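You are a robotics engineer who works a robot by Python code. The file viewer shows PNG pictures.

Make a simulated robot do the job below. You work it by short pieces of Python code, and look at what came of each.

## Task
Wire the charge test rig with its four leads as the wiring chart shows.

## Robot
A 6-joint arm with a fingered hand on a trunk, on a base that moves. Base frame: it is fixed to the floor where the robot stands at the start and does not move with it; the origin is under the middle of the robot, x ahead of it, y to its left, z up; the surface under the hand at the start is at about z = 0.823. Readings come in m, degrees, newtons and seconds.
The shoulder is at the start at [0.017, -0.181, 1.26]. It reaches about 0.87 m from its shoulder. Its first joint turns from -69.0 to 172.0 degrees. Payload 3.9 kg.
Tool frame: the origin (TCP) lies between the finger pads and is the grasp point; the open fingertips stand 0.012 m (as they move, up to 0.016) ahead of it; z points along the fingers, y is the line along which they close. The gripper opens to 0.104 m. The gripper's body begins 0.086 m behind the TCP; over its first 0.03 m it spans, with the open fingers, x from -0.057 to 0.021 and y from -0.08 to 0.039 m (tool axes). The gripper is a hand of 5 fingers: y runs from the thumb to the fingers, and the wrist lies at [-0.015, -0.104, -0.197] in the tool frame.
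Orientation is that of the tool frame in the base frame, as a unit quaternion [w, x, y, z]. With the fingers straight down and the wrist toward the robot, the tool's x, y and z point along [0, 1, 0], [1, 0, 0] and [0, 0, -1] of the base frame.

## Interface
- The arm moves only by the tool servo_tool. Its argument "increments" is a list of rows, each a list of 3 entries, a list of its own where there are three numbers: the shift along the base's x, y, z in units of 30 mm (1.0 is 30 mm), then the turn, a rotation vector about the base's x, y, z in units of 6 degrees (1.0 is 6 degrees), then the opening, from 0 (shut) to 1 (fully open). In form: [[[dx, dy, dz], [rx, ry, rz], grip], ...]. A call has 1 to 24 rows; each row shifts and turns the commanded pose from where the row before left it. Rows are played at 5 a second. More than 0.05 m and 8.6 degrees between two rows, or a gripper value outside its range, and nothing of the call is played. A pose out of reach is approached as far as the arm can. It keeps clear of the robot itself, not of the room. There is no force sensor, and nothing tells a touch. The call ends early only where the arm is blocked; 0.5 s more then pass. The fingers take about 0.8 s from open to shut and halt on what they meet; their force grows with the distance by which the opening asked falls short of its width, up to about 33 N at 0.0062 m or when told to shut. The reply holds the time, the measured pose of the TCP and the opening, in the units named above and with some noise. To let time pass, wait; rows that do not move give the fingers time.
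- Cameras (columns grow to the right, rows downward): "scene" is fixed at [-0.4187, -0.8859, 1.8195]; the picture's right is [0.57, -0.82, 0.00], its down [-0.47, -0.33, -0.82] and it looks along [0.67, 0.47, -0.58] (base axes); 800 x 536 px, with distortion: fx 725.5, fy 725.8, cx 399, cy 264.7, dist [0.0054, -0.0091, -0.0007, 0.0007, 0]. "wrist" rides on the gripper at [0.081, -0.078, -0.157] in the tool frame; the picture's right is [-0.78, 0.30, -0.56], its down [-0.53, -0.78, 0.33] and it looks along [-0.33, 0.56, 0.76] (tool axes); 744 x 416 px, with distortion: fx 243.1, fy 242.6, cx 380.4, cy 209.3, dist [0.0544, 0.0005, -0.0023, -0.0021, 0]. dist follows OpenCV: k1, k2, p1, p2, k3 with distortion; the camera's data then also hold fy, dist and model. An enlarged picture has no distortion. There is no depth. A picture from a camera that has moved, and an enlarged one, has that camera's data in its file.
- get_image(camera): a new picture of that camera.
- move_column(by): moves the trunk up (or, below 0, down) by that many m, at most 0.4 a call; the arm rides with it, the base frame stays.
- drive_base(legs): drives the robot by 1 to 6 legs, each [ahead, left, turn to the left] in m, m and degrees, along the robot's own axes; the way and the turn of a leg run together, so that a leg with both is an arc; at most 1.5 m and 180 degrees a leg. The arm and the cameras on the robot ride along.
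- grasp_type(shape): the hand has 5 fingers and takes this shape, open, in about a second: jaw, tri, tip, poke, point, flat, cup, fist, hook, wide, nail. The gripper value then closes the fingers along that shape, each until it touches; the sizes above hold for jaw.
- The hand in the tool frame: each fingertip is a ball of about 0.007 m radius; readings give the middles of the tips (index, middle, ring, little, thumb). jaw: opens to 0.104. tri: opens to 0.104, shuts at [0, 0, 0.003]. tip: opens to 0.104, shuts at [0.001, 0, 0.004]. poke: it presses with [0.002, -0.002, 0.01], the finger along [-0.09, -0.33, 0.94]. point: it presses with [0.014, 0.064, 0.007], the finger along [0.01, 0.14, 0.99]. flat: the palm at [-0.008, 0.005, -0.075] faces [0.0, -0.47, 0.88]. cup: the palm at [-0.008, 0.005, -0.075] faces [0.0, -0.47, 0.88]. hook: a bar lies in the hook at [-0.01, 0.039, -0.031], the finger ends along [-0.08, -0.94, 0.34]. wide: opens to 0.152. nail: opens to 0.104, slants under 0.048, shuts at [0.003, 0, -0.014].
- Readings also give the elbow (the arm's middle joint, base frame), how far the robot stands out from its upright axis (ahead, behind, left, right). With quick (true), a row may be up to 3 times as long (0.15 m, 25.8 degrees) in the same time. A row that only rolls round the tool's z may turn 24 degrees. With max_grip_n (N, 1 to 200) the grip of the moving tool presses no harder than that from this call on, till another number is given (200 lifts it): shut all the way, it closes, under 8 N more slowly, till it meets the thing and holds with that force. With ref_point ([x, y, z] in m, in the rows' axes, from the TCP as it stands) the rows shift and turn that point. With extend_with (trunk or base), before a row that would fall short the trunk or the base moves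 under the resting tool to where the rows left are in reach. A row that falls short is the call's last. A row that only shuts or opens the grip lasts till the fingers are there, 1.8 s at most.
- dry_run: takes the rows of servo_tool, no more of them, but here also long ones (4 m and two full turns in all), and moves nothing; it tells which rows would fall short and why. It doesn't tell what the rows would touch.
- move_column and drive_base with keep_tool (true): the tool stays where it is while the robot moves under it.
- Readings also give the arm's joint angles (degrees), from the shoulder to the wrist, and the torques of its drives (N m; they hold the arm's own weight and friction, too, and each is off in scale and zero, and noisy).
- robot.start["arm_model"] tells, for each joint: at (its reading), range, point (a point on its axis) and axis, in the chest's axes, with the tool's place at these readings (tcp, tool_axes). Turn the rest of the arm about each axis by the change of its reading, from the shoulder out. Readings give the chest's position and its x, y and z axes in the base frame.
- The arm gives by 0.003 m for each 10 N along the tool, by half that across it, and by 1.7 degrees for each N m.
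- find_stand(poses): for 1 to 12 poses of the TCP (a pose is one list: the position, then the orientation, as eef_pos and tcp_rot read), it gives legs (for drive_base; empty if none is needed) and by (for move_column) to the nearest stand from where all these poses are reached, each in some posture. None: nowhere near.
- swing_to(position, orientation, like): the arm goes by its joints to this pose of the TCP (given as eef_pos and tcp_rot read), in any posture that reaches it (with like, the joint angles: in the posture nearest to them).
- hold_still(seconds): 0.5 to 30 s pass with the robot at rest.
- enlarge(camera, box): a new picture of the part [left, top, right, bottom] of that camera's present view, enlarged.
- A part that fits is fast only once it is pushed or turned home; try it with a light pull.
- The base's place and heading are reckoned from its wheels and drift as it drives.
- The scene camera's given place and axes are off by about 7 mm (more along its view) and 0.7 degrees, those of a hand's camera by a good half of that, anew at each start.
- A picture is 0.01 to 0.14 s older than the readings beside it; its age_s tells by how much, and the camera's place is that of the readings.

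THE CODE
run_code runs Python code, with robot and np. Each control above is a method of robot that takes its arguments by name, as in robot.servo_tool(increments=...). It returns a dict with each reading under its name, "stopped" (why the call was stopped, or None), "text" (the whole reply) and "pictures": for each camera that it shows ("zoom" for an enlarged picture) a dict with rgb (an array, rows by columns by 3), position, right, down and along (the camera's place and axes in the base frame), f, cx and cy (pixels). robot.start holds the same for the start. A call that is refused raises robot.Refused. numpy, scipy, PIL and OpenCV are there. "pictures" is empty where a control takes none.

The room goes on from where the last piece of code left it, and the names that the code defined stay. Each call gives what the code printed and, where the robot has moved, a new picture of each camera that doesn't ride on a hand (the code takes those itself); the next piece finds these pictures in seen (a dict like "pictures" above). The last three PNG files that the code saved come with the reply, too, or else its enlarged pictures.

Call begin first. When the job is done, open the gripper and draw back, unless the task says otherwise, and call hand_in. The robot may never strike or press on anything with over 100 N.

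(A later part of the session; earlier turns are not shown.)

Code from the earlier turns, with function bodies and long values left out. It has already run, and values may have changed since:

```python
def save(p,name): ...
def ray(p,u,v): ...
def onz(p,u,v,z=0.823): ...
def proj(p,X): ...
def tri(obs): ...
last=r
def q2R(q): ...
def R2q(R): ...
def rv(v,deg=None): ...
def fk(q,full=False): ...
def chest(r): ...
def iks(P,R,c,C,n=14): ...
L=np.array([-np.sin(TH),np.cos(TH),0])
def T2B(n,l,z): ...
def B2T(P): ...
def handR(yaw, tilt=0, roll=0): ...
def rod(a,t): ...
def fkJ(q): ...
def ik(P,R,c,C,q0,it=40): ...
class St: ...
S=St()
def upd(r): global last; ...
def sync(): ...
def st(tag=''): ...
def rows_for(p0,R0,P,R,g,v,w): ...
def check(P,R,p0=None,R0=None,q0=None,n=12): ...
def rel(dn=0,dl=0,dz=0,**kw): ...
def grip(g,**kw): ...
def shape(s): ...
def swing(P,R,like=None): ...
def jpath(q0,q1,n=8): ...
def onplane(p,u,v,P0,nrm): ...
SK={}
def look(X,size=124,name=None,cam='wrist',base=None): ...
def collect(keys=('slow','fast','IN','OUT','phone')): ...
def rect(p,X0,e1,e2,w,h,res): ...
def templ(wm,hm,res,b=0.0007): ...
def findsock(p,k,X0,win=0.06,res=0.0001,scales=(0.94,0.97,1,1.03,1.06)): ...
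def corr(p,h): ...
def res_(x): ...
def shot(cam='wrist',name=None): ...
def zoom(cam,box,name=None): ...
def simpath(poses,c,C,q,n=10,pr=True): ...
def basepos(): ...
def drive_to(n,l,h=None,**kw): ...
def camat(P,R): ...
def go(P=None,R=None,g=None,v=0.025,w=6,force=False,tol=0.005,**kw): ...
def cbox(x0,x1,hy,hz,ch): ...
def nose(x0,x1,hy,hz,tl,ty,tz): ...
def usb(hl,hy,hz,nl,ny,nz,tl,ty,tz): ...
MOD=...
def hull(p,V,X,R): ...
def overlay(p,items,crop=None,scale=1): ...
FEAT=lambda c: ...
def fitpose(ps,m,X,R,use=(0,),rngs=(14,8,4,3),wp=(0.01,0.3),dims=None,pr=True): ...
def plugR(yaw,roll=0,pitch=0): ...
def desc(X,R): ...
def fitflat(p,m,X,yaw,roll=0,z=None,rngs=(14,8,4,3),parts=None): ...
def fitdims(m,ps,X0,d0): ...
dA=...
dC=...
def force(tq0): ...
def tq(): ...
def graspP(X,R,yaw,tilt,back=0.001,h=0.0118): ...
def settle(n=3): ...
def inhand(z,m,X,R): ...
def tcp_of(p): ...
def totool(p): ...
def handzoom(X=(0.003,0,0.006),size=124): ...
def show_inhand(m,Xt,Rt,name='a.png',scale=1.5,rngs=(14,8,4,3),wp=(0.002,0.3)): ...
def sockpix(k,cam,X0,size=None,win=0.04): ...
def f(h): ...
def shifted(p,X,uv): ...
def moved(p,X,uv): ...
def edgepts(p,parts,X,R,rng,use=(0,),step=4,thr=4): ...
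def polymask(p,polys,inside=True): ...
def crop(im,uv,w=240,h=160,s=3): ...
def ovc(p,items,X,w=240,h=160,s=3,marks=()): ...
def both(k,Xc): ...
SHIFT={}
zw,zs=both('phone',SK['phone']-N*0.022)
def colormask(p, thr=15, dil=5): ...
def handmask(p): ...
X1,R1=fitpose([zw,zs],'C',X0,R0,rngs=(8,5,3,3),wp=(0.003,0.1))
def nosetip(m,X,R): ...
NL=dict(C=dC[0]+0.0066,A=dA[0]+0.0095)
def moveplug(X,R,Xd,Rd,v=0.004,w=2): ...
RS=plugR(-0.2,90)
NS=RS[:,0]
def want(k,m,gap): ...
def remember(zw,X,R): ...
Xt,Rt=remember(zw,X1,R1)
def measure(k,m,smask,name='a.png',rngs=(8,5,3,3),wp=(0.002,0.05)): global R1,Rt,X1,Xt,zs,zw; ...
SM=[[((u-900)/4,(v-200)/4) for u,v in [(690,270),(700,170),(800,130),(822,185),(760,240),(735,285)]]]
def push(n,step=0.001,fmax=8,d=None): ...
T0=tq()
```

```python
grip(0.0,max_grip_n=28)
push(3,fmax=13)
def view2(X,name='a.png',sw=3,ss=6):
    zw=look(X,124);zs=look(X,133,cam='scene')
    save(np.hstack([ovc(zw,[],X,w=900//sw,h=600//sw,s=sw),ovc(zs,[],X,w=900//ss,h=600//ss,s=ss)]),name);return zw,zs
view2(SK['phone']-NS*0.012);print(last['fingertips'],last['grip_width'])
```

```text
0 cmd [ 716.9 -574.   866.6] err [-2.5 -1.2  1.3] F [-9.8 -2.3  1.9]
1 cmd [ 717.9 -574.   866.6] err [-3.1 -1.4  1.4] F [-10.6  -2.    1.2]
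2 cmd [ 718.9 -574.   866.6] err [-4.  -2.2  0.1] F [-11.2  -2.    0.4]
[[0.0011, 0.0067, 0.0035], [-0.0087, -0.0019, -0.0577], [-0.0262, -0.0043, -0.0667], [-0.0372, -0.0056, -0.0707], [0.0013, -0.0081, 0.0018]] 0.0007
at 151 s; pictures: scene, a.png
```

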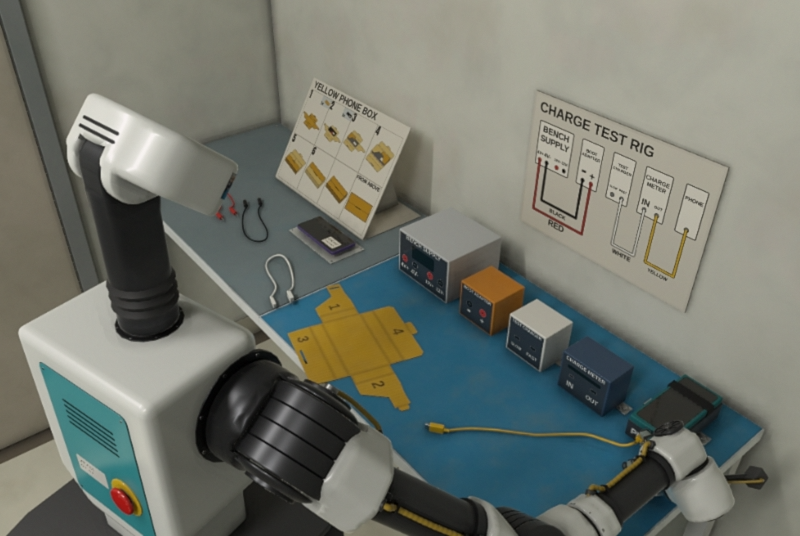

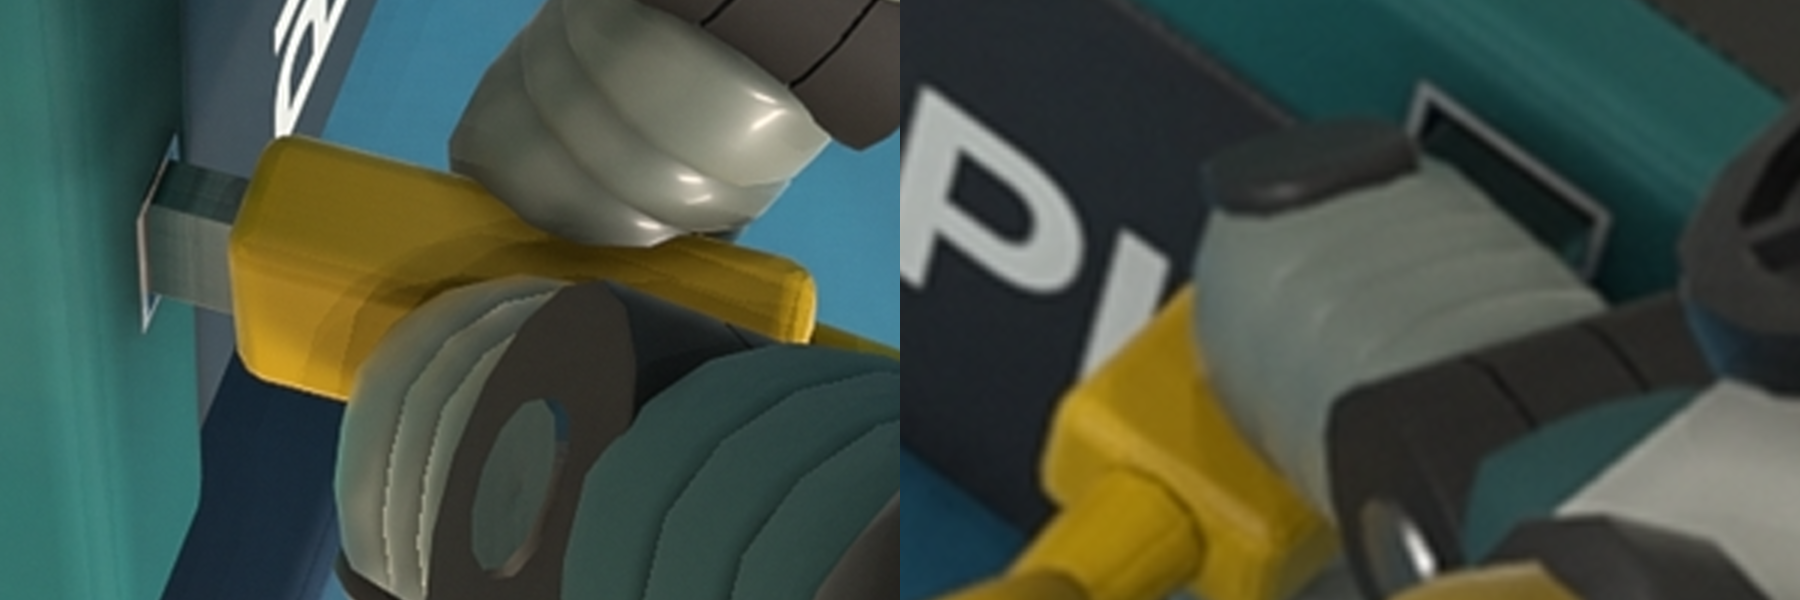

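```python
Xc=SK['phone']-NS*0.012
zw=look(Xc,124);zs=look(Xc,133,cam='scene');zs['position']=zs['position']+SHIFT['scene','phone']
def unc(p,X,u,v,w,h,s): return proj(p,X)+np.array([(u-w*s/2)/s,(v-h*s/2)/s])
def pick(p,X,pts,w,h,s,off=0): return np.array([unc(p,X,u-off,v,w,h,s) for u,v in pts])
zs0=look(Xc,133,cam='scene')
cw=pick(zw,Xc,[(175,133),(143,332)],300,200,3).mean(0)
zw2,e=moved(zw,SK['phone'],cw);print(B2T(e)*1000)
zw2['mask']=polymask(zw2,[pick(zw,Xc,[(215,100),(440,120),(440,215),(300,260),(335,420),(210,400)],300,200,3),pick(zw,Xc,[(740,215),(860,240),(850,315),(740,300)],300,200,3)])
zs['mask']=polymask(zs,[pick(zs0,Xc,[(1000,480),(1040,360),(1175,265),(1190,330),(1090,440),(1075,520)],150,100,6,900),pick(zs0,Xc,[(1215,545),(1330,520),(1350,560),(1280,598),(1200,598)],150,100,6,900)])
X0=SK['phone']-NS*(NL['C']-0.0023)
X1,R1=fitpose([zw2,zs],'C',X0,RS,rngs=(14,8,5,3,3),wp=(0.003,0.2));print(desc(X1,R1),B2T(X1+R1[:,0]*NL['C']-SK['phone'])*1000)
save(np.hstack([ovc(zw2,[('C',X1,R1)],Xc,w=300,h=200,s=3),ovc(zs,[('C',X1,R1)],Xc,w=150,h=120,s=5)]),'a.png')
print(remember(zw2,X1,R1)[0]*1000)
```

```text
[-1.4039 -0.194  -0.9786]
fit n 55 median px 0.28
T [ 0.716  -0.573   0.8675] yaw 4.0 up 1.1 roll 91.3 [ 2.3388  0.7793 -0.4654]
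[ 1.2749 -1.6085  3.6806]
at 151 s; pictures: a.png
```

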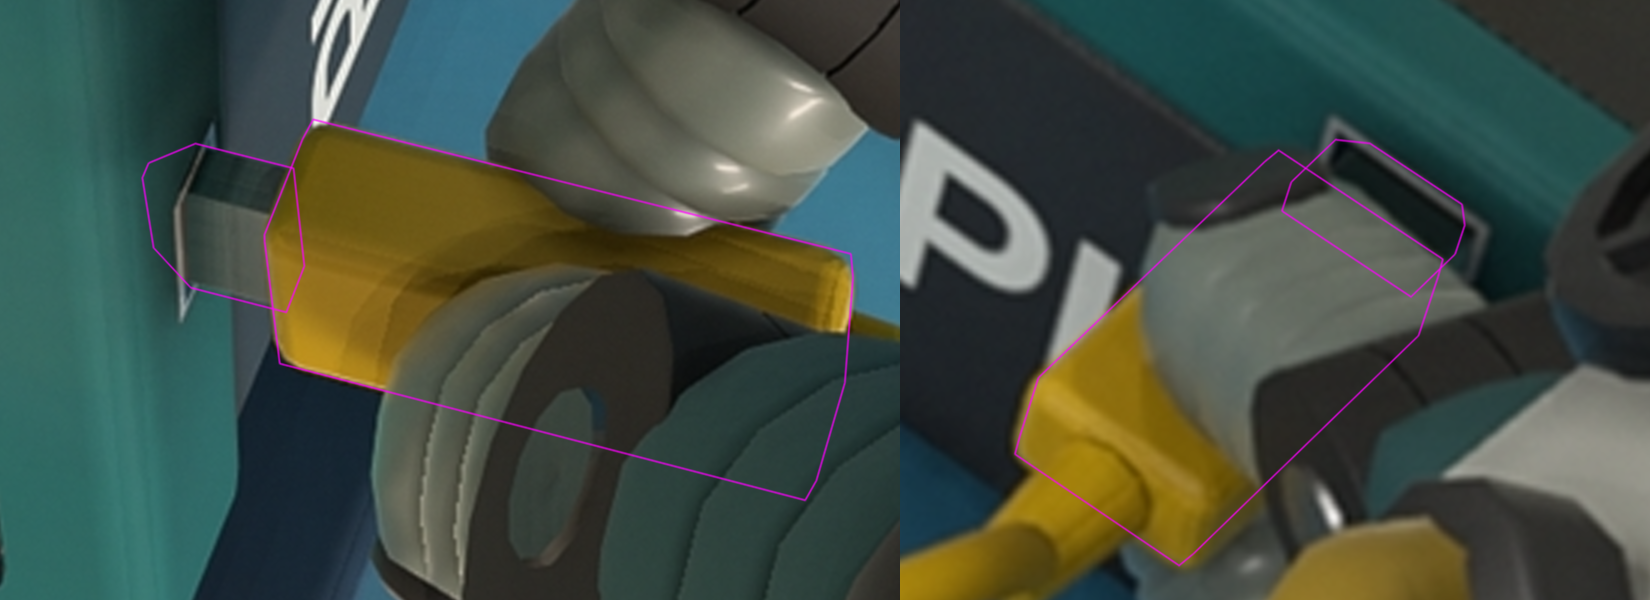

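```python
push(2,step=0.0008,fmax=99,d=L)
view2(SK['phone']-NS*0.012,'a.png')
push(2,fmax=15)
view2(SK['phone']-NS*0.012,'b.png');print(last['fingertips'],last['grip_width'])
```

```text
0 cmd [ 718.9 -573.2  866.6] err [-4.  -0.5  0. ] F [-12.   -2.8   2.1]
1 cmd [ 718.9 -572.4  866.6] err [-4.1 -0.3  0.4] F [-12.2  -3.6   1.1]
0 cmd [ 719.9 -572.5  866.6] err [-4.6 -0.6  0.4] F [-12.6  -3.4   0.9]
1 cmd [ 720.9 -572.5  866.6] err [-4.4 -1.4  0. ] F [-15.   -3.5   1.4]
[[0.0011, 0.0067, 0.0035], [-0.0087, -0.0019, -0.0577], [-0.0262, -0.0043, -0.0667], [-0.0372, -0.0056, -0.0707], [0.0013, -0.0081, 0.0018]] 0.0008
at 153 s; pictures: scene, a.png, b.png
```

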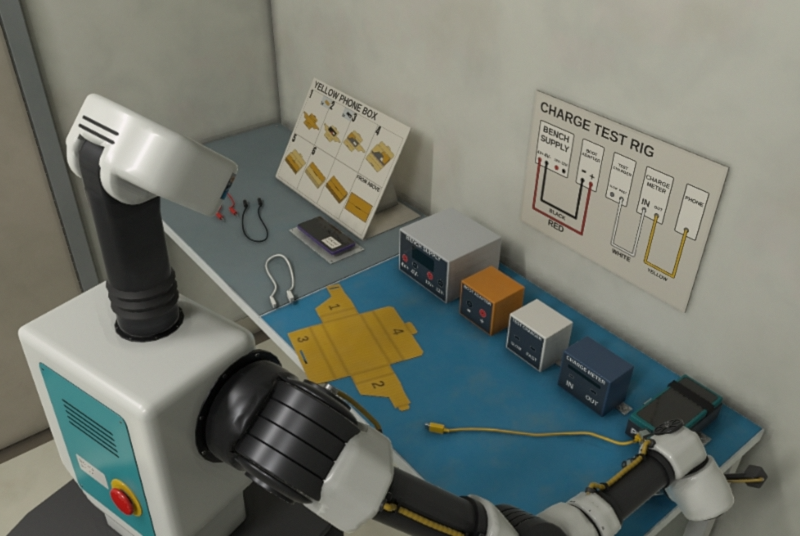

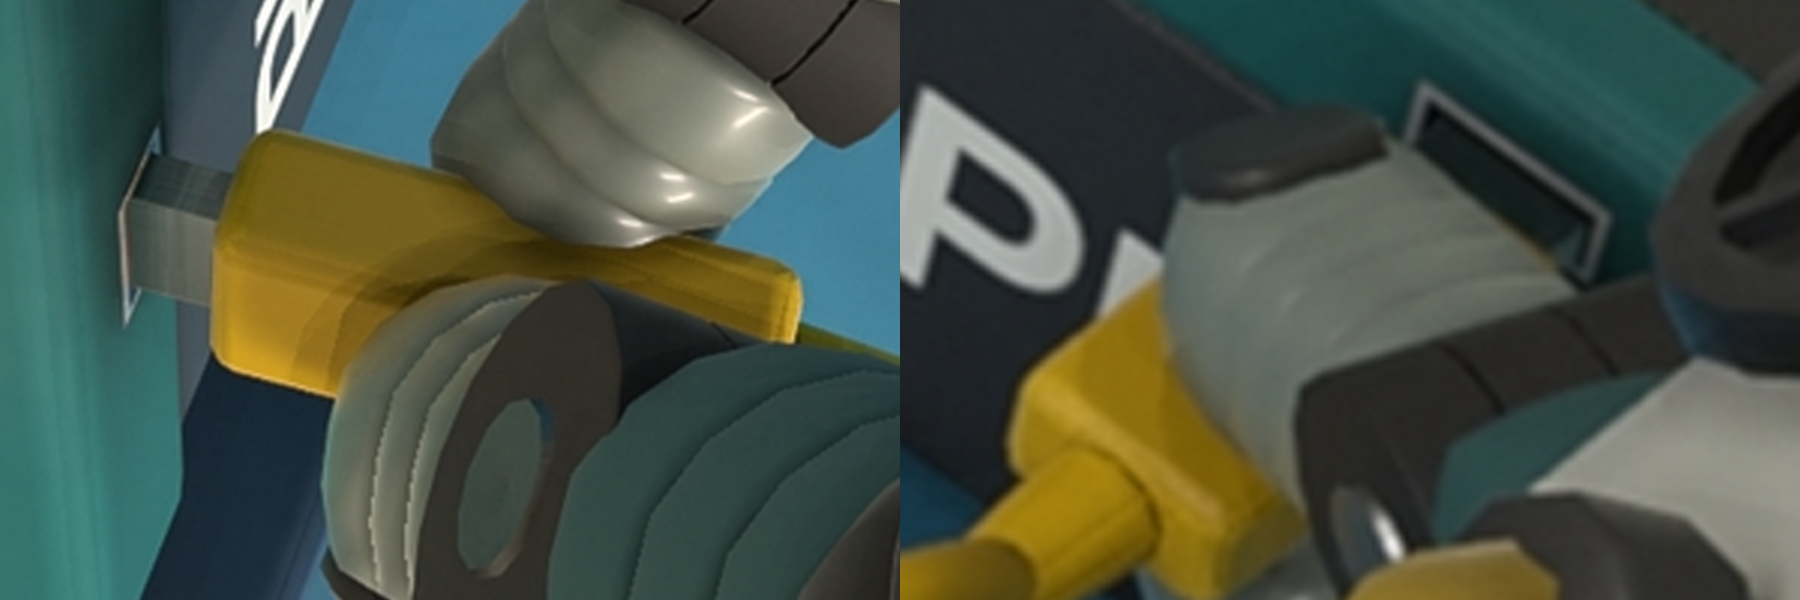

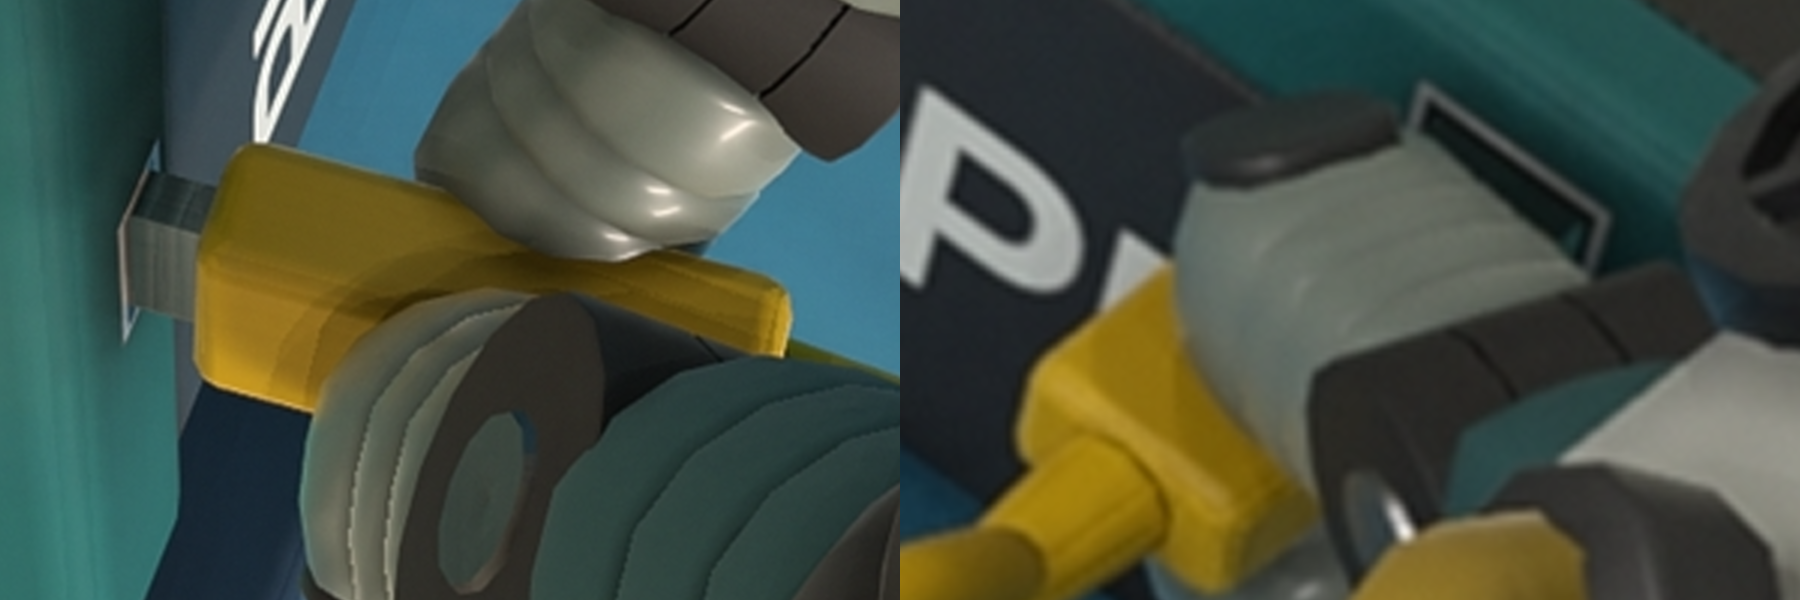

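```python
push(4,fmax=99,d=-NS)
view2(SK['phone']-NS*0.012,'a.png')
push(2,fmax=99,d=-NS)
view2(SK['phone']-NS*0.012,'b.png');print(last['fingertips'],last['grip_width'])
```

```text
0 cmd [ 719.9 -572.5  866.6] err [-3.6 -0.9  0.1] F [-10.9  -2.8   0.6]
1 cmd [ 718.9 -572.4  866.6] err [-3.7 -0.7  0.1] F [-8.7 -2.1 -0. ]
2 cmd [ 717.9 -572.4  866.6] err [-3.  -0.6  0.2] F [-5.1 -2.  -0.5]
3 cmd [ 716.9 -572.4  866.6] err [-2.1 -0.5  0.2] F [-4.9 -1.6  1.5]
0 cmd [ 715.9 -572.4  866.6] err [-0.9 -0.1  0.3] F [-3.1 -2.3  1.3]
1 cmd [ 714.9 -572.4  866.6] err [-0.2 -0.1  1. ] F [ 2.2 -1.4  0.7]
[[0.0019, 0.0062, 0.0047], [-0.0083, -0.0023, -0.0587], [-0.0243, -0.0037, -0.0648], [-0.0381, -0.006, -0.0696], [0.0026, -0.0094, 0.0028]] 0.0017
at 156 s; pictures: scene, a.png, b.png
```

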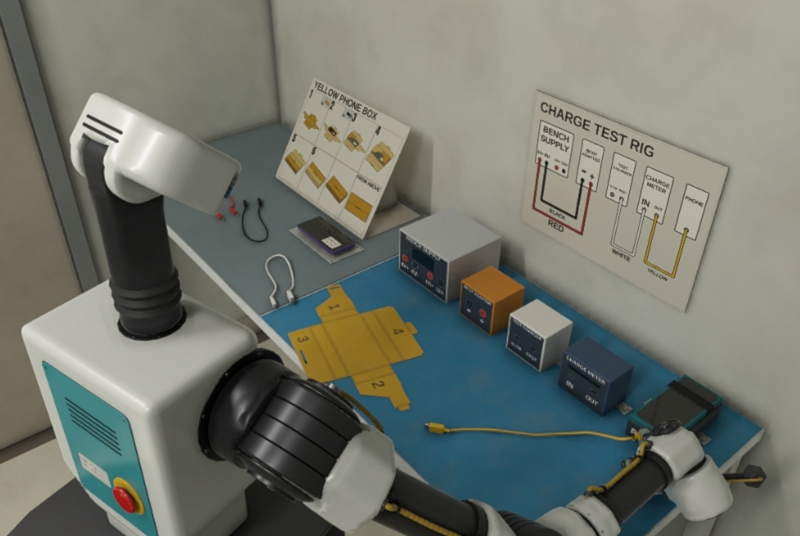

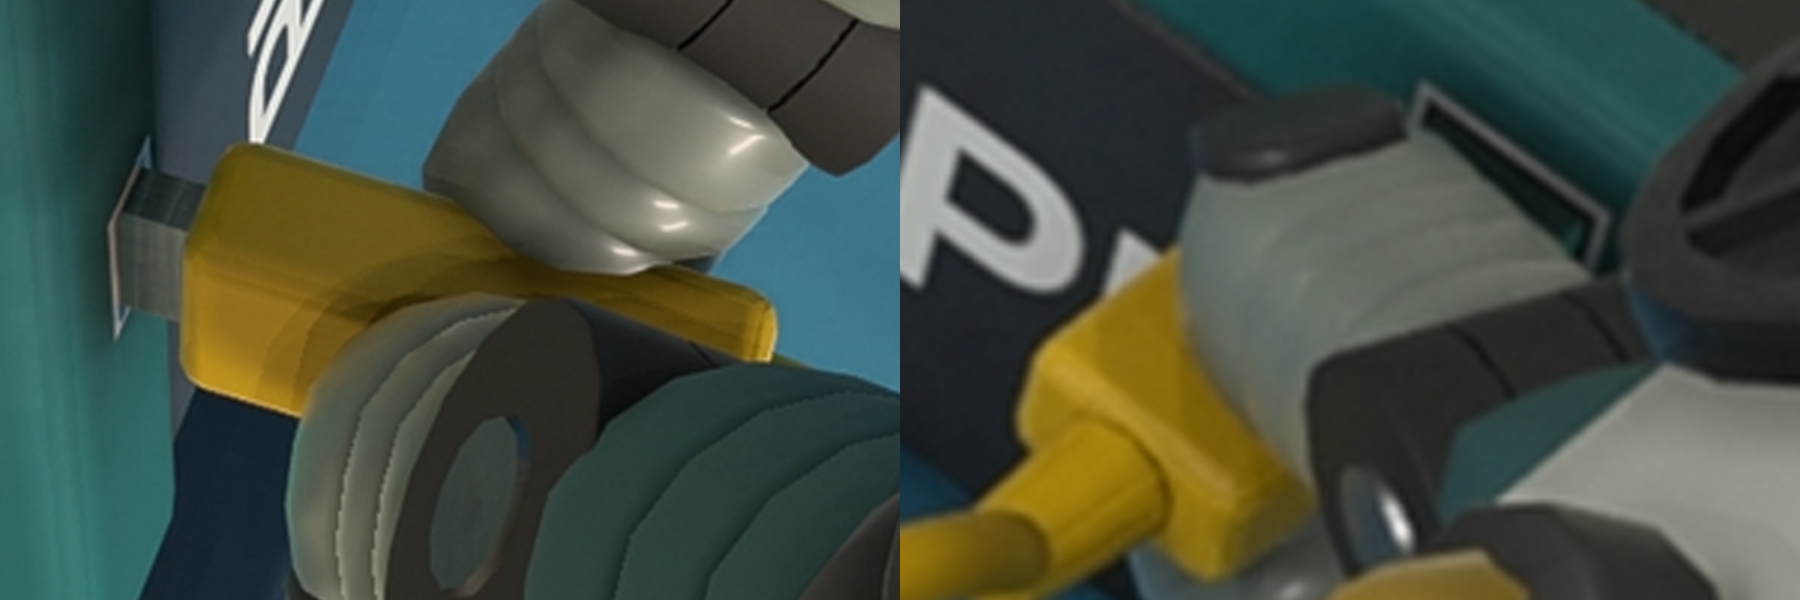

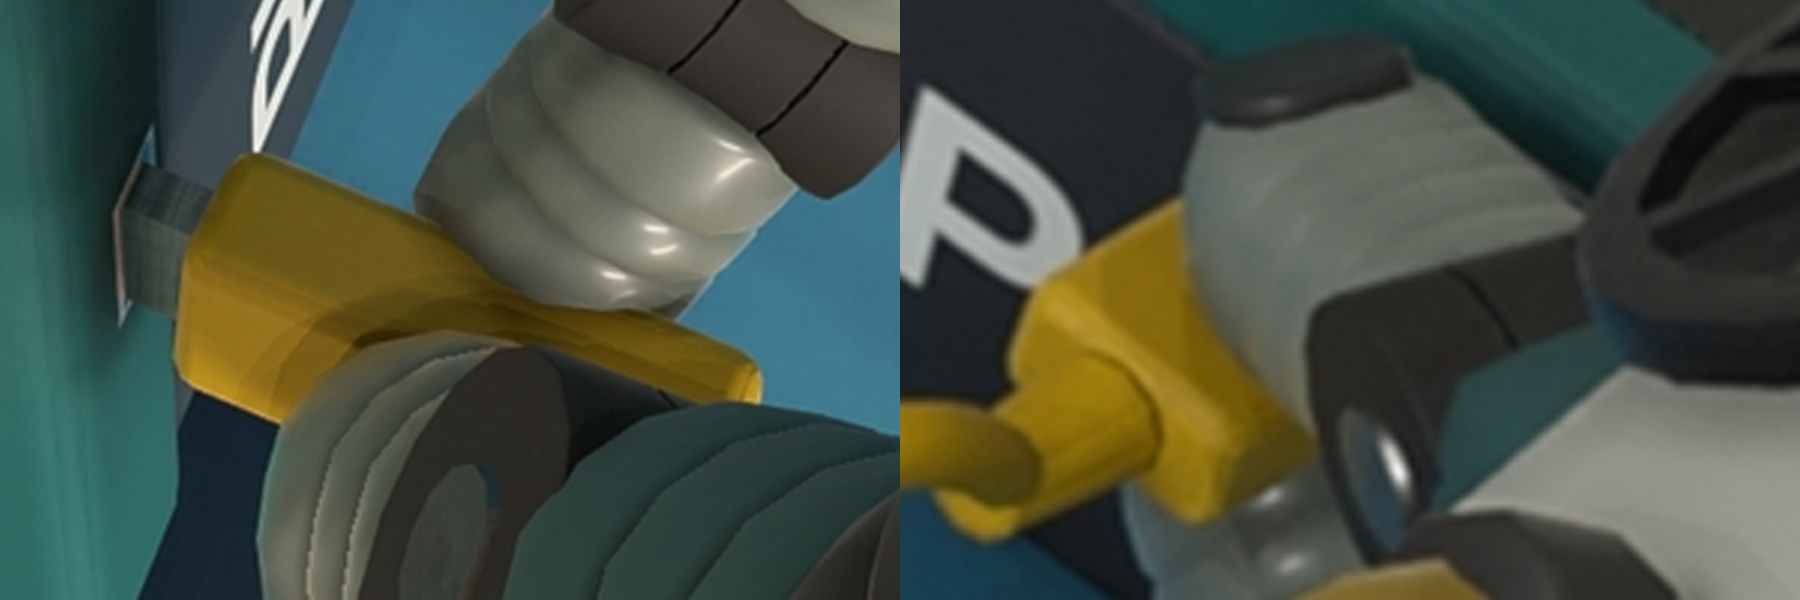

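```python
push(4,fmax=18)
view2(SK['phone']-NS*0.012,'a.png')
push(3,fmax=18)
view2(SK['phone']-NS*0.012,'b.png');print(last['fingertips'],last['grip_width'])
```

```text
0 cmd [ 715.9 -572.4  866.6] err [-1.2 -0.   0.8] F [-1.8 -2.8  4. ]
1 cmd [ 716.9 -572.4  866.6] err [-1.9 -0.4  0.5] F [-3.5 -2.6  3.9]
2 cmd [ 717.9 -572.4  866.6] err [-3.3 -0.1  1.4] F [-5.8 -2.8  2.5]
3 cmd [ 718.9 -572.4  866.6] err [-3.9  0.1  0.9] F [-8.5 -3.4  2.7]
0 cmd [ 719.9 -572.5  866.6] err [-4.8 -0.   0.9] F [-10.1  -3.7   3.2]
1 cmd [ 720.9 -572.5  866.6] err [-3.2 -0.8  0.2] F [-11.2  -3.7   1.9]
2 cmd [ 721.9 -572.5  866.6] err [-3.8 -0.9  0.2] F [-13.8  -4.5   1.6]
[[0.0003, 0.007, 0.0037], [-0.0083, -0.0023, -0.0587], [-0.025, -0.0037, -0.0662], [-0.0375, -0.0058, -0.0716], [-0.0001, -0.0083, 0.0032]] 0.0006
at 159 s; pictures: scene, a.png, b.png
```

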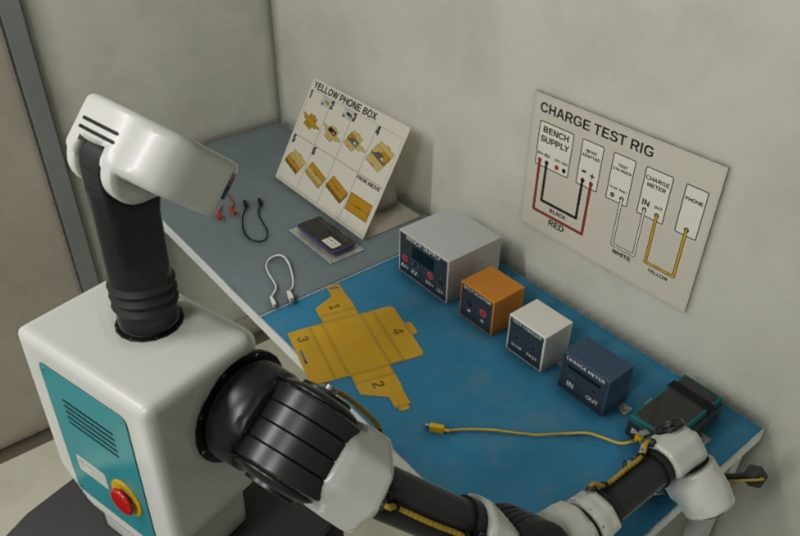

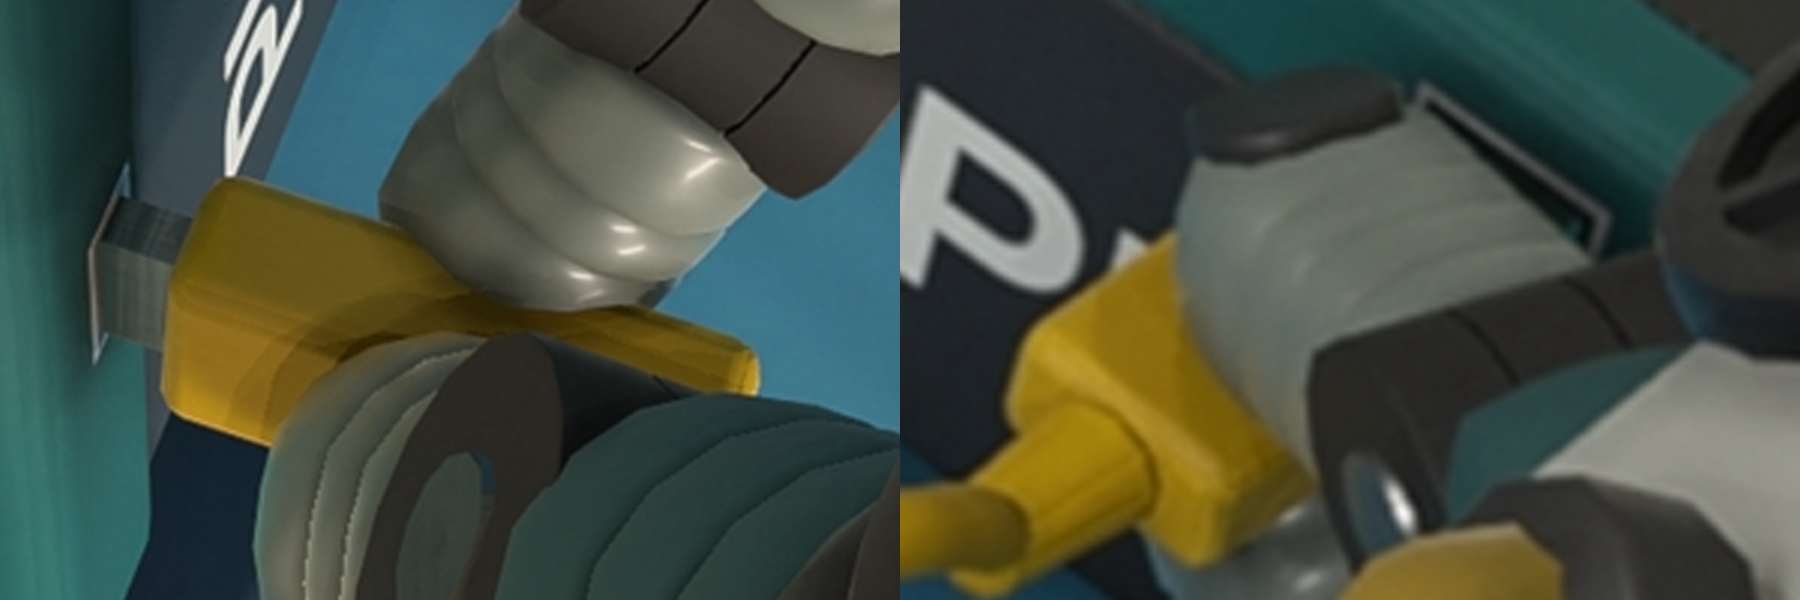

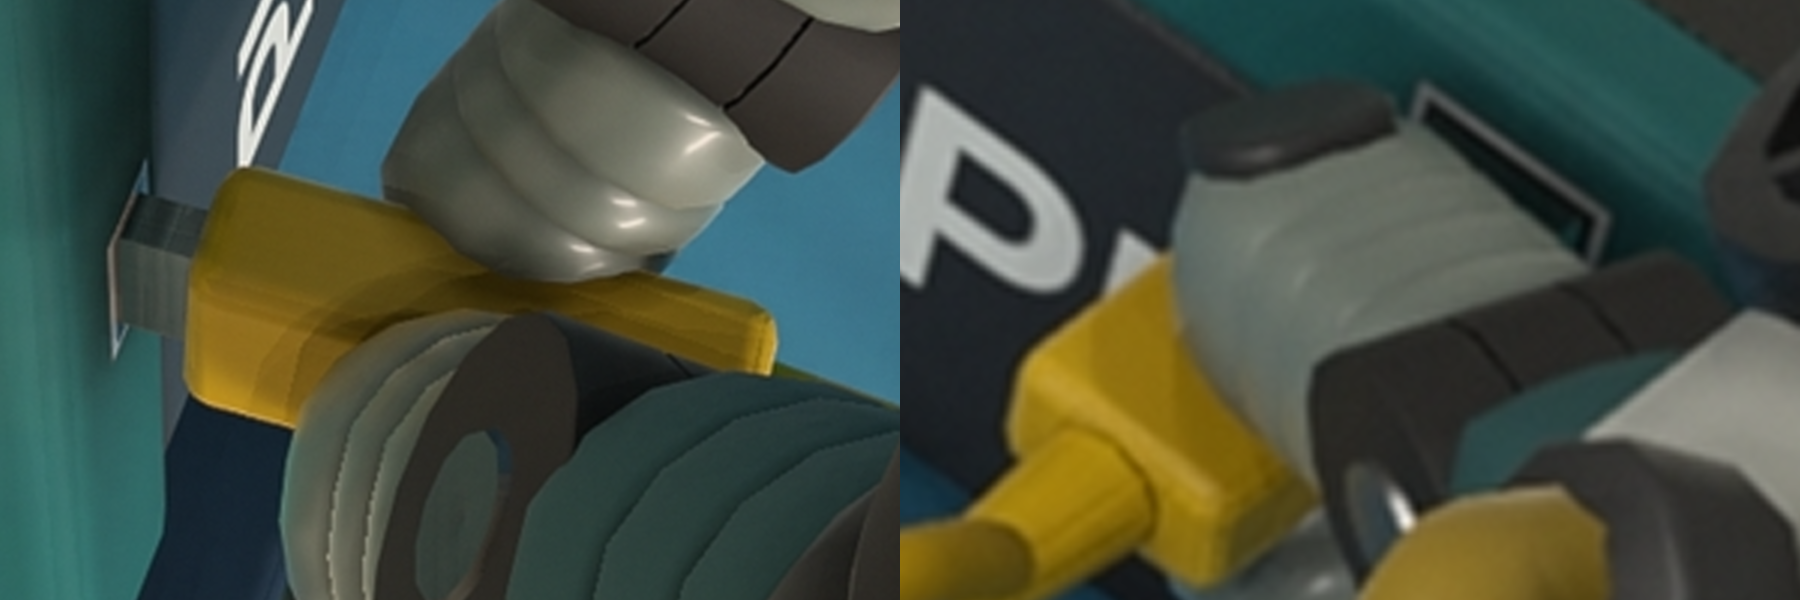

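```python
push(4,step=0.0011,fmax=99,d=-NS)
grip(0.15);print(force(T0),last['fingertips'],last['grip_width'])
view2(SK['phone']-NS*0.012,'a.png',sw=2,ss=4);st()
```

```text
0 cmd [ 720.8 -572.5  866.6] err [-2.8 -0.9  0.3] F [-8.9 -2.3 -0.3]
1 cmd [ 719.7 -572.5  866.6] err [-2.4 -0.4  0.6] F [-6.5 -2.3 -0.5]
2 cmd [ 718.6 -572.4  866.6] err [-3.5 -1.4  1.3] F [-4.  -1.7  0.5]
3 cmd [ 717.5 -572.4  866.6] err [-2.4 -1.3  1.3] F [-2.7 -1.9  0.5]
[-2.0294 -0.6096  0.9625] [[-0.0001, 0.0147, 0.0038], [-0.0087, -0.0042, -0.0511], [-0.0254, -0.0076, -0.0569], [-0.0367, -0.0088, -0.0625], [-0.0002, -0.0158, 0.0029]] 0.017
 T [ 0.7174 -0.5729  0.8683] err [-0.1 -0.5  1.7] rot err [-0.   0.1  0.3] w 0.017 q [ 30.3  35.3  59.2  74.7 -67.2 112.5] elb [ 0.29 -0.66  1.04] t 162.1
at 162 s; pictures: scene, a.png
```

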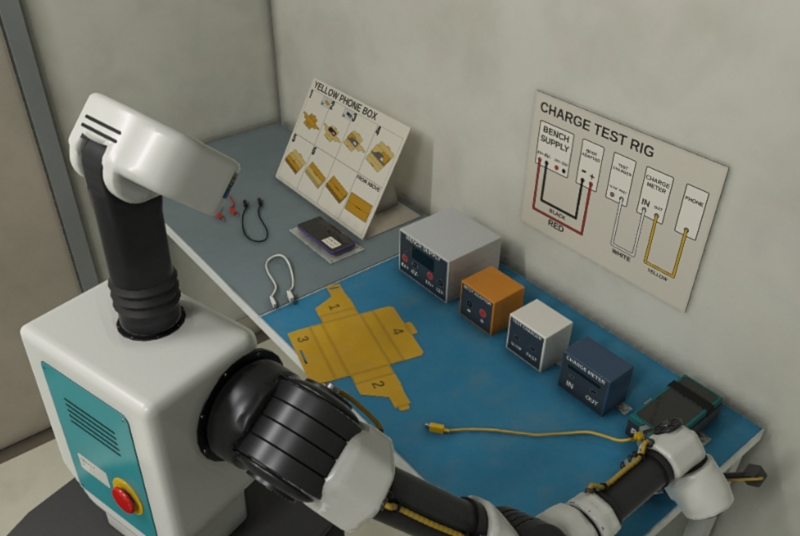

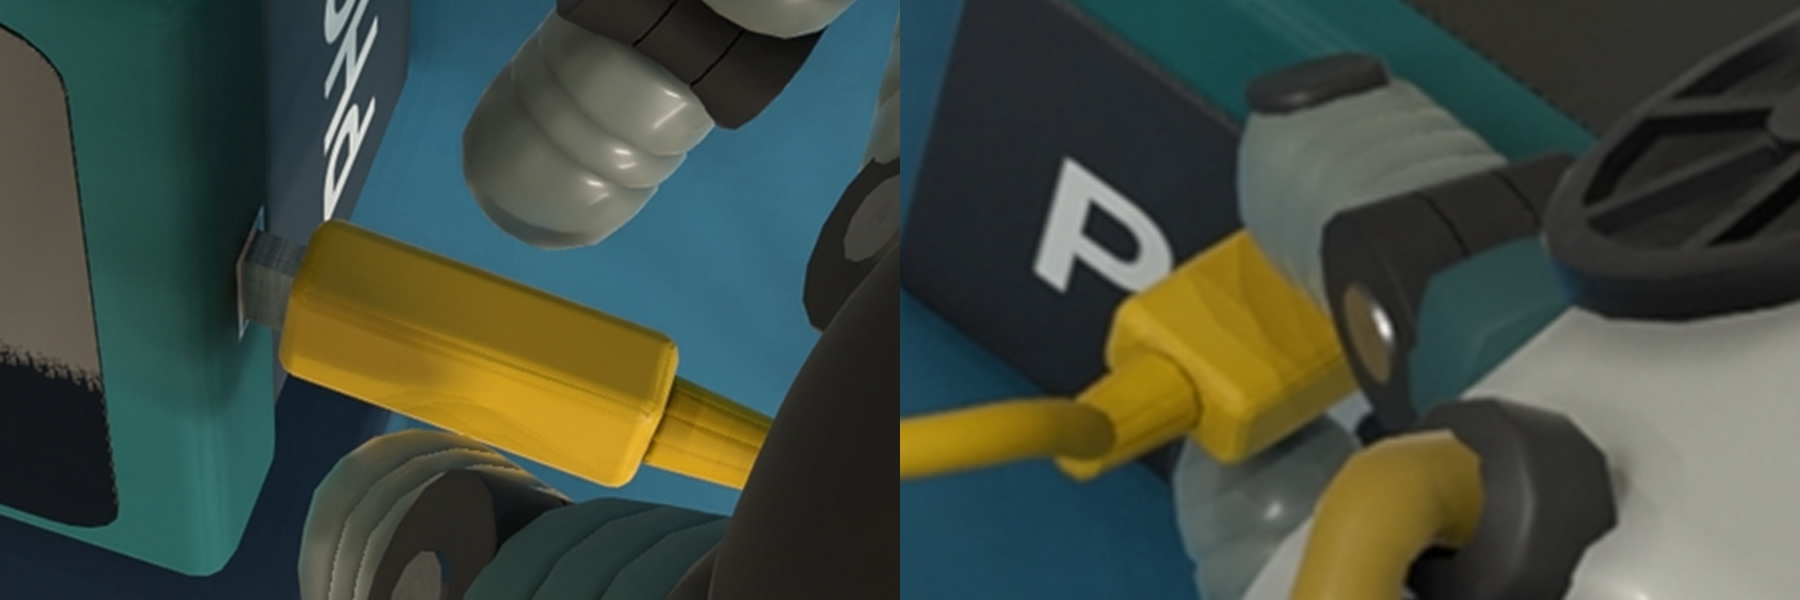

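```python
Xc=SK['phone']-NS*0.012
def bgmask(p,thr=12):
    # true where bluish/greenish background or dark panel lies within reach (not next to the grey hand)
    return None
zw=look(Xc,124);zs0=look(Xc,133,cam='scene');zs=dict(zs0);zs['position']=zs['position']+SHIFT['scene','phone']
cw=pick(zw,Xc,[(263,206),(241,338)],450,300,2).mean(0)
zw2,e=moved(zw,SK['phone'],cw);print(B2T(e)*1000)
zs['mask']=polymask(zs,[pick(zs0,Xc,[(1090,360),(1100,290),(1240,215),(1250,260),(1140,330)],225,150,4,900),pick(zs0,Xc,[(1200,440),(1320,380),(1335,410),(1230,480)],225,150,4,900)])
X0=SK['phone']-NS*(NL['C']-0.0032)
X1,R1=fitpose([zw2,zs],'C',X0,RS,rngs=(14,8,5,3,3),wp=(0.003,0.2));print(desc(X1,R1),B2T(X1+R1[:,0]*NL['C']-SK['phone'])*1000)
save(np.hstack([ovc(zw2,[('C',X1,R1)],Xc,w=450,h=300,s=2),ovc(zs,[('C',X1,R1)],Xc,w=150,h=120,s=5)]),'a.png')
Xt,Rt=remember(zw2,X1,R1);print(Xt*1000)
PINCH=np.array([0.0013,-0.0012,0.0034])
print('plug centre rel pinch (n,l,z)',B2T(S.R@(Xt-PINCH))*1000)
```

```text
[-1.131  -0.7521 -1.9298]
fit n 138 median px 0.2
T [ 0.7172 -0.5701  0.8681] yaw -5.6 up 0.4 roll 90.4 [ 3.5107  0.4695 -0.124 ]
[ 0.676  -1.895   2.6447]
plug centre rel pinch (n,l,z) [-0.9291 -0.2697  0.712 ]
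at 162 s; pictures: a.png
```

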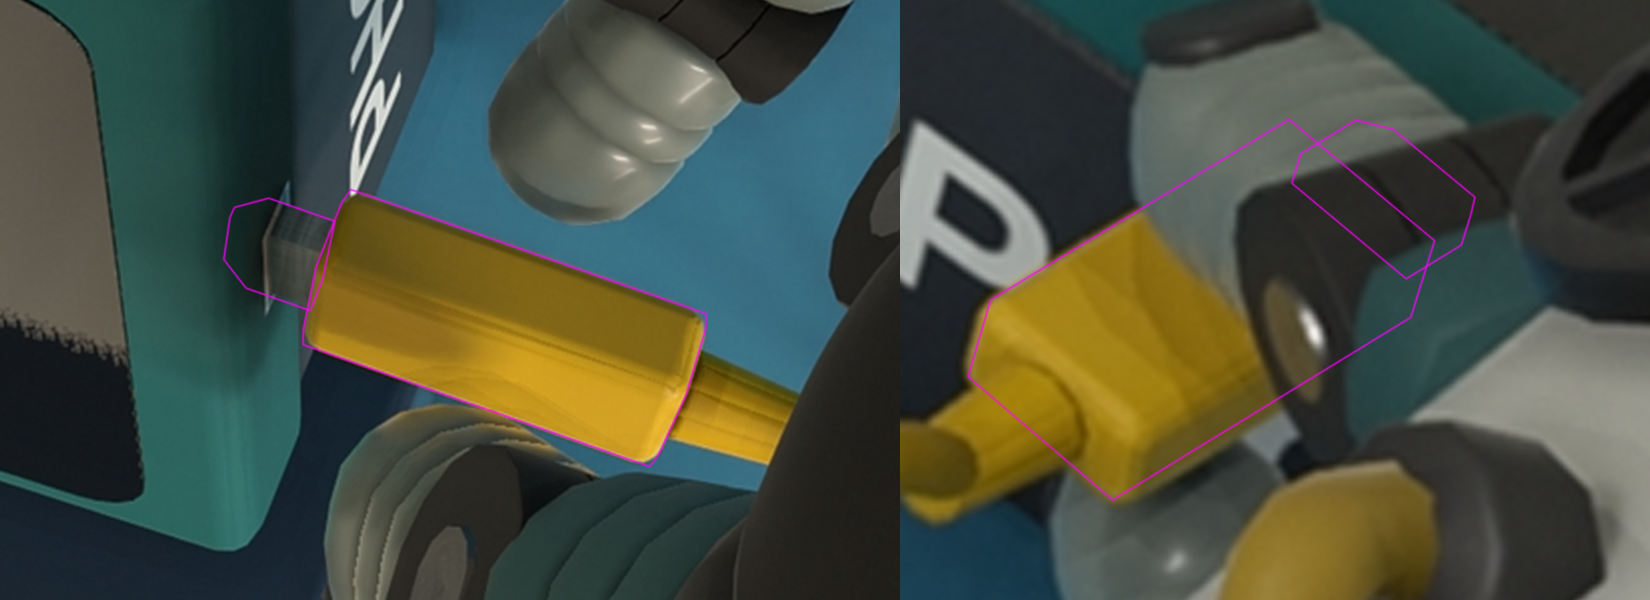

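```python
uw=pick(zw2,Xc,[(586,125)],450,300,2)[0];us=pick(zs,Xc,[(1164,512)],150,120,5,900)[0]
Xi,e=tri([(zw2,*uw),(zs,*us)]);print('index rel plug centre',B2T(Xi-X1)*1000,e)
P_,R_=tcp_of(zw2);print('index in tool',R_.T@(Xi-P_)*1000,last['fingertips'][0],last['fingertips'][4])
def ball(r=0.007):
    g=np.random.default_rng(0).normal(size=(300,3));return g/np.linalg.norm(g,axis=1)[:,None]*r
ft=np.array(last['fingertips'])
it=[([ball()],P_+R_@ft[0],np.eye(3)),([ball()],P_+R_@ft[4],np.eye(3))]
save(np.hstack([ovc(zw2,it,Xc,w=450,h=300,s=2),ovc(zs,it,Xc,w=200,h=150,s=4)]),'a.png')
```

```text
index rel plug centre [ -0.7247  -1.6512 -15.5621] [0.0003, 0.0003]
index in tool [ 0.478  13.7337  1.5798] [-0.0001, 0.0147, 0.0038] [-0.0002, -0.0158, 0.0029]
at 162 s; pictures: a.png
```

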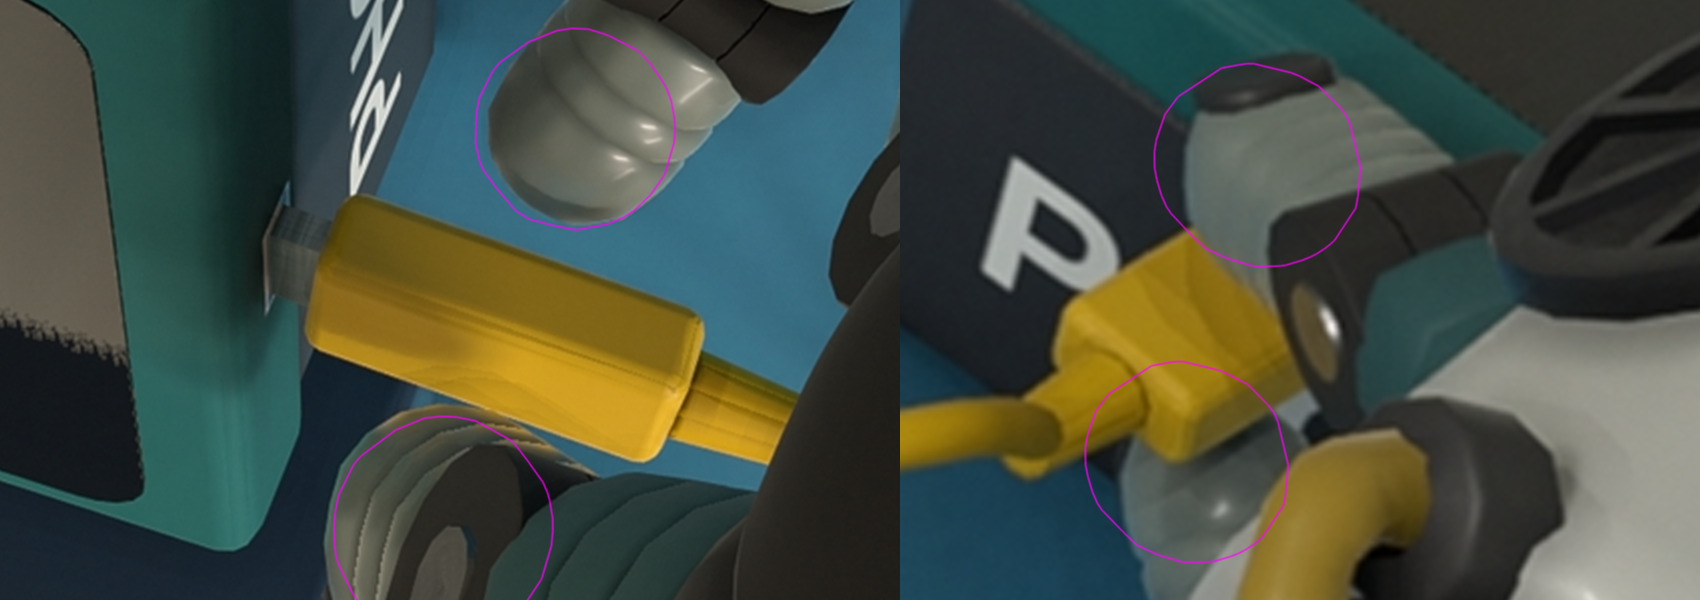

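```python
rel(dn=-0.0055,dl=0.003,dz=0.0005,v=0.002);rel(dn=0.001)
T0=np.mean([tq()]+[ (upd(robot.hold_still(seconds=0.5)),tq())[1] for i in range(3)],0)
grip(0.0,max_grip_n=33);print(force(T0),last['fingertips'],last['grip_width'])
push(2,step=0.001,fmax=99,d=-L)
view2(SK['phone']-NS*0.012,'a.png',sw=2,ss=4)
push(6,fmax=18)
view2(SK['phone']-NS*0.012,'b.png',sw=2,ss=4);print(last['fingertips'],last['grip_width'])
```

```text
[ 1.1649  0.5791 -1.9259] [[0.0012, 0.0079, 0.0037], [-0.0085, -0.0029, -0.0507], [-0.0253, -0.0066, -0.0583], [-0.0361, -0.0077, -0.0645], [-0.0002, -0.0065, 0.0014]] 0.0028
0 cmd [ 713.  -570.4  867.1] err [-0.  -0.8  0.3] F [ 1.   1.4 -1.3]
1 cmd [ 713.  -571.4  867.1] err [-0.5 -0.7  1.9] F [ 0.5  1.7 -2.5]
0 cmd [ 714.  -571.4  867.1] err [-1.4 -0.7  1.9] F [-3.1  0.3 -1.5]
1 cmd [ 715.  -571.5  867.1] err [-2.  -0.7  2.1] F [-5.7  0.5 -2.7]
2 cmd [ 716.  -571.5  867.1] err [-3.9  0.4  1.8] F [-7.8  0.2 -0.6]
3 cmd [ 717.  -571.5  867.1] err [-3.4 -0.4  1.9] F [-8.5  0.8 -1.4]
4 cmd [ 718.  -571.5  867.1] err [-4.3 -0.5  1.5] F [-8.8  1.  -3.3]
5 cmd [ 719.  -571.5  867.1] err [-4.1 -1.5 -0.2] F [-11.2   0.4  -2.6]
[[0.0009, 0.0089, 0.0039], [-0.0084, -0.0021, -0.058], [-0.0254, -0.0044, -0.0644], [-0.0373, -0.0053, -0.0717], [-0.0022, -0.0051, 0.0008]] 0.0022
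at 171 s; pictures: scene, a.png, b.png
```

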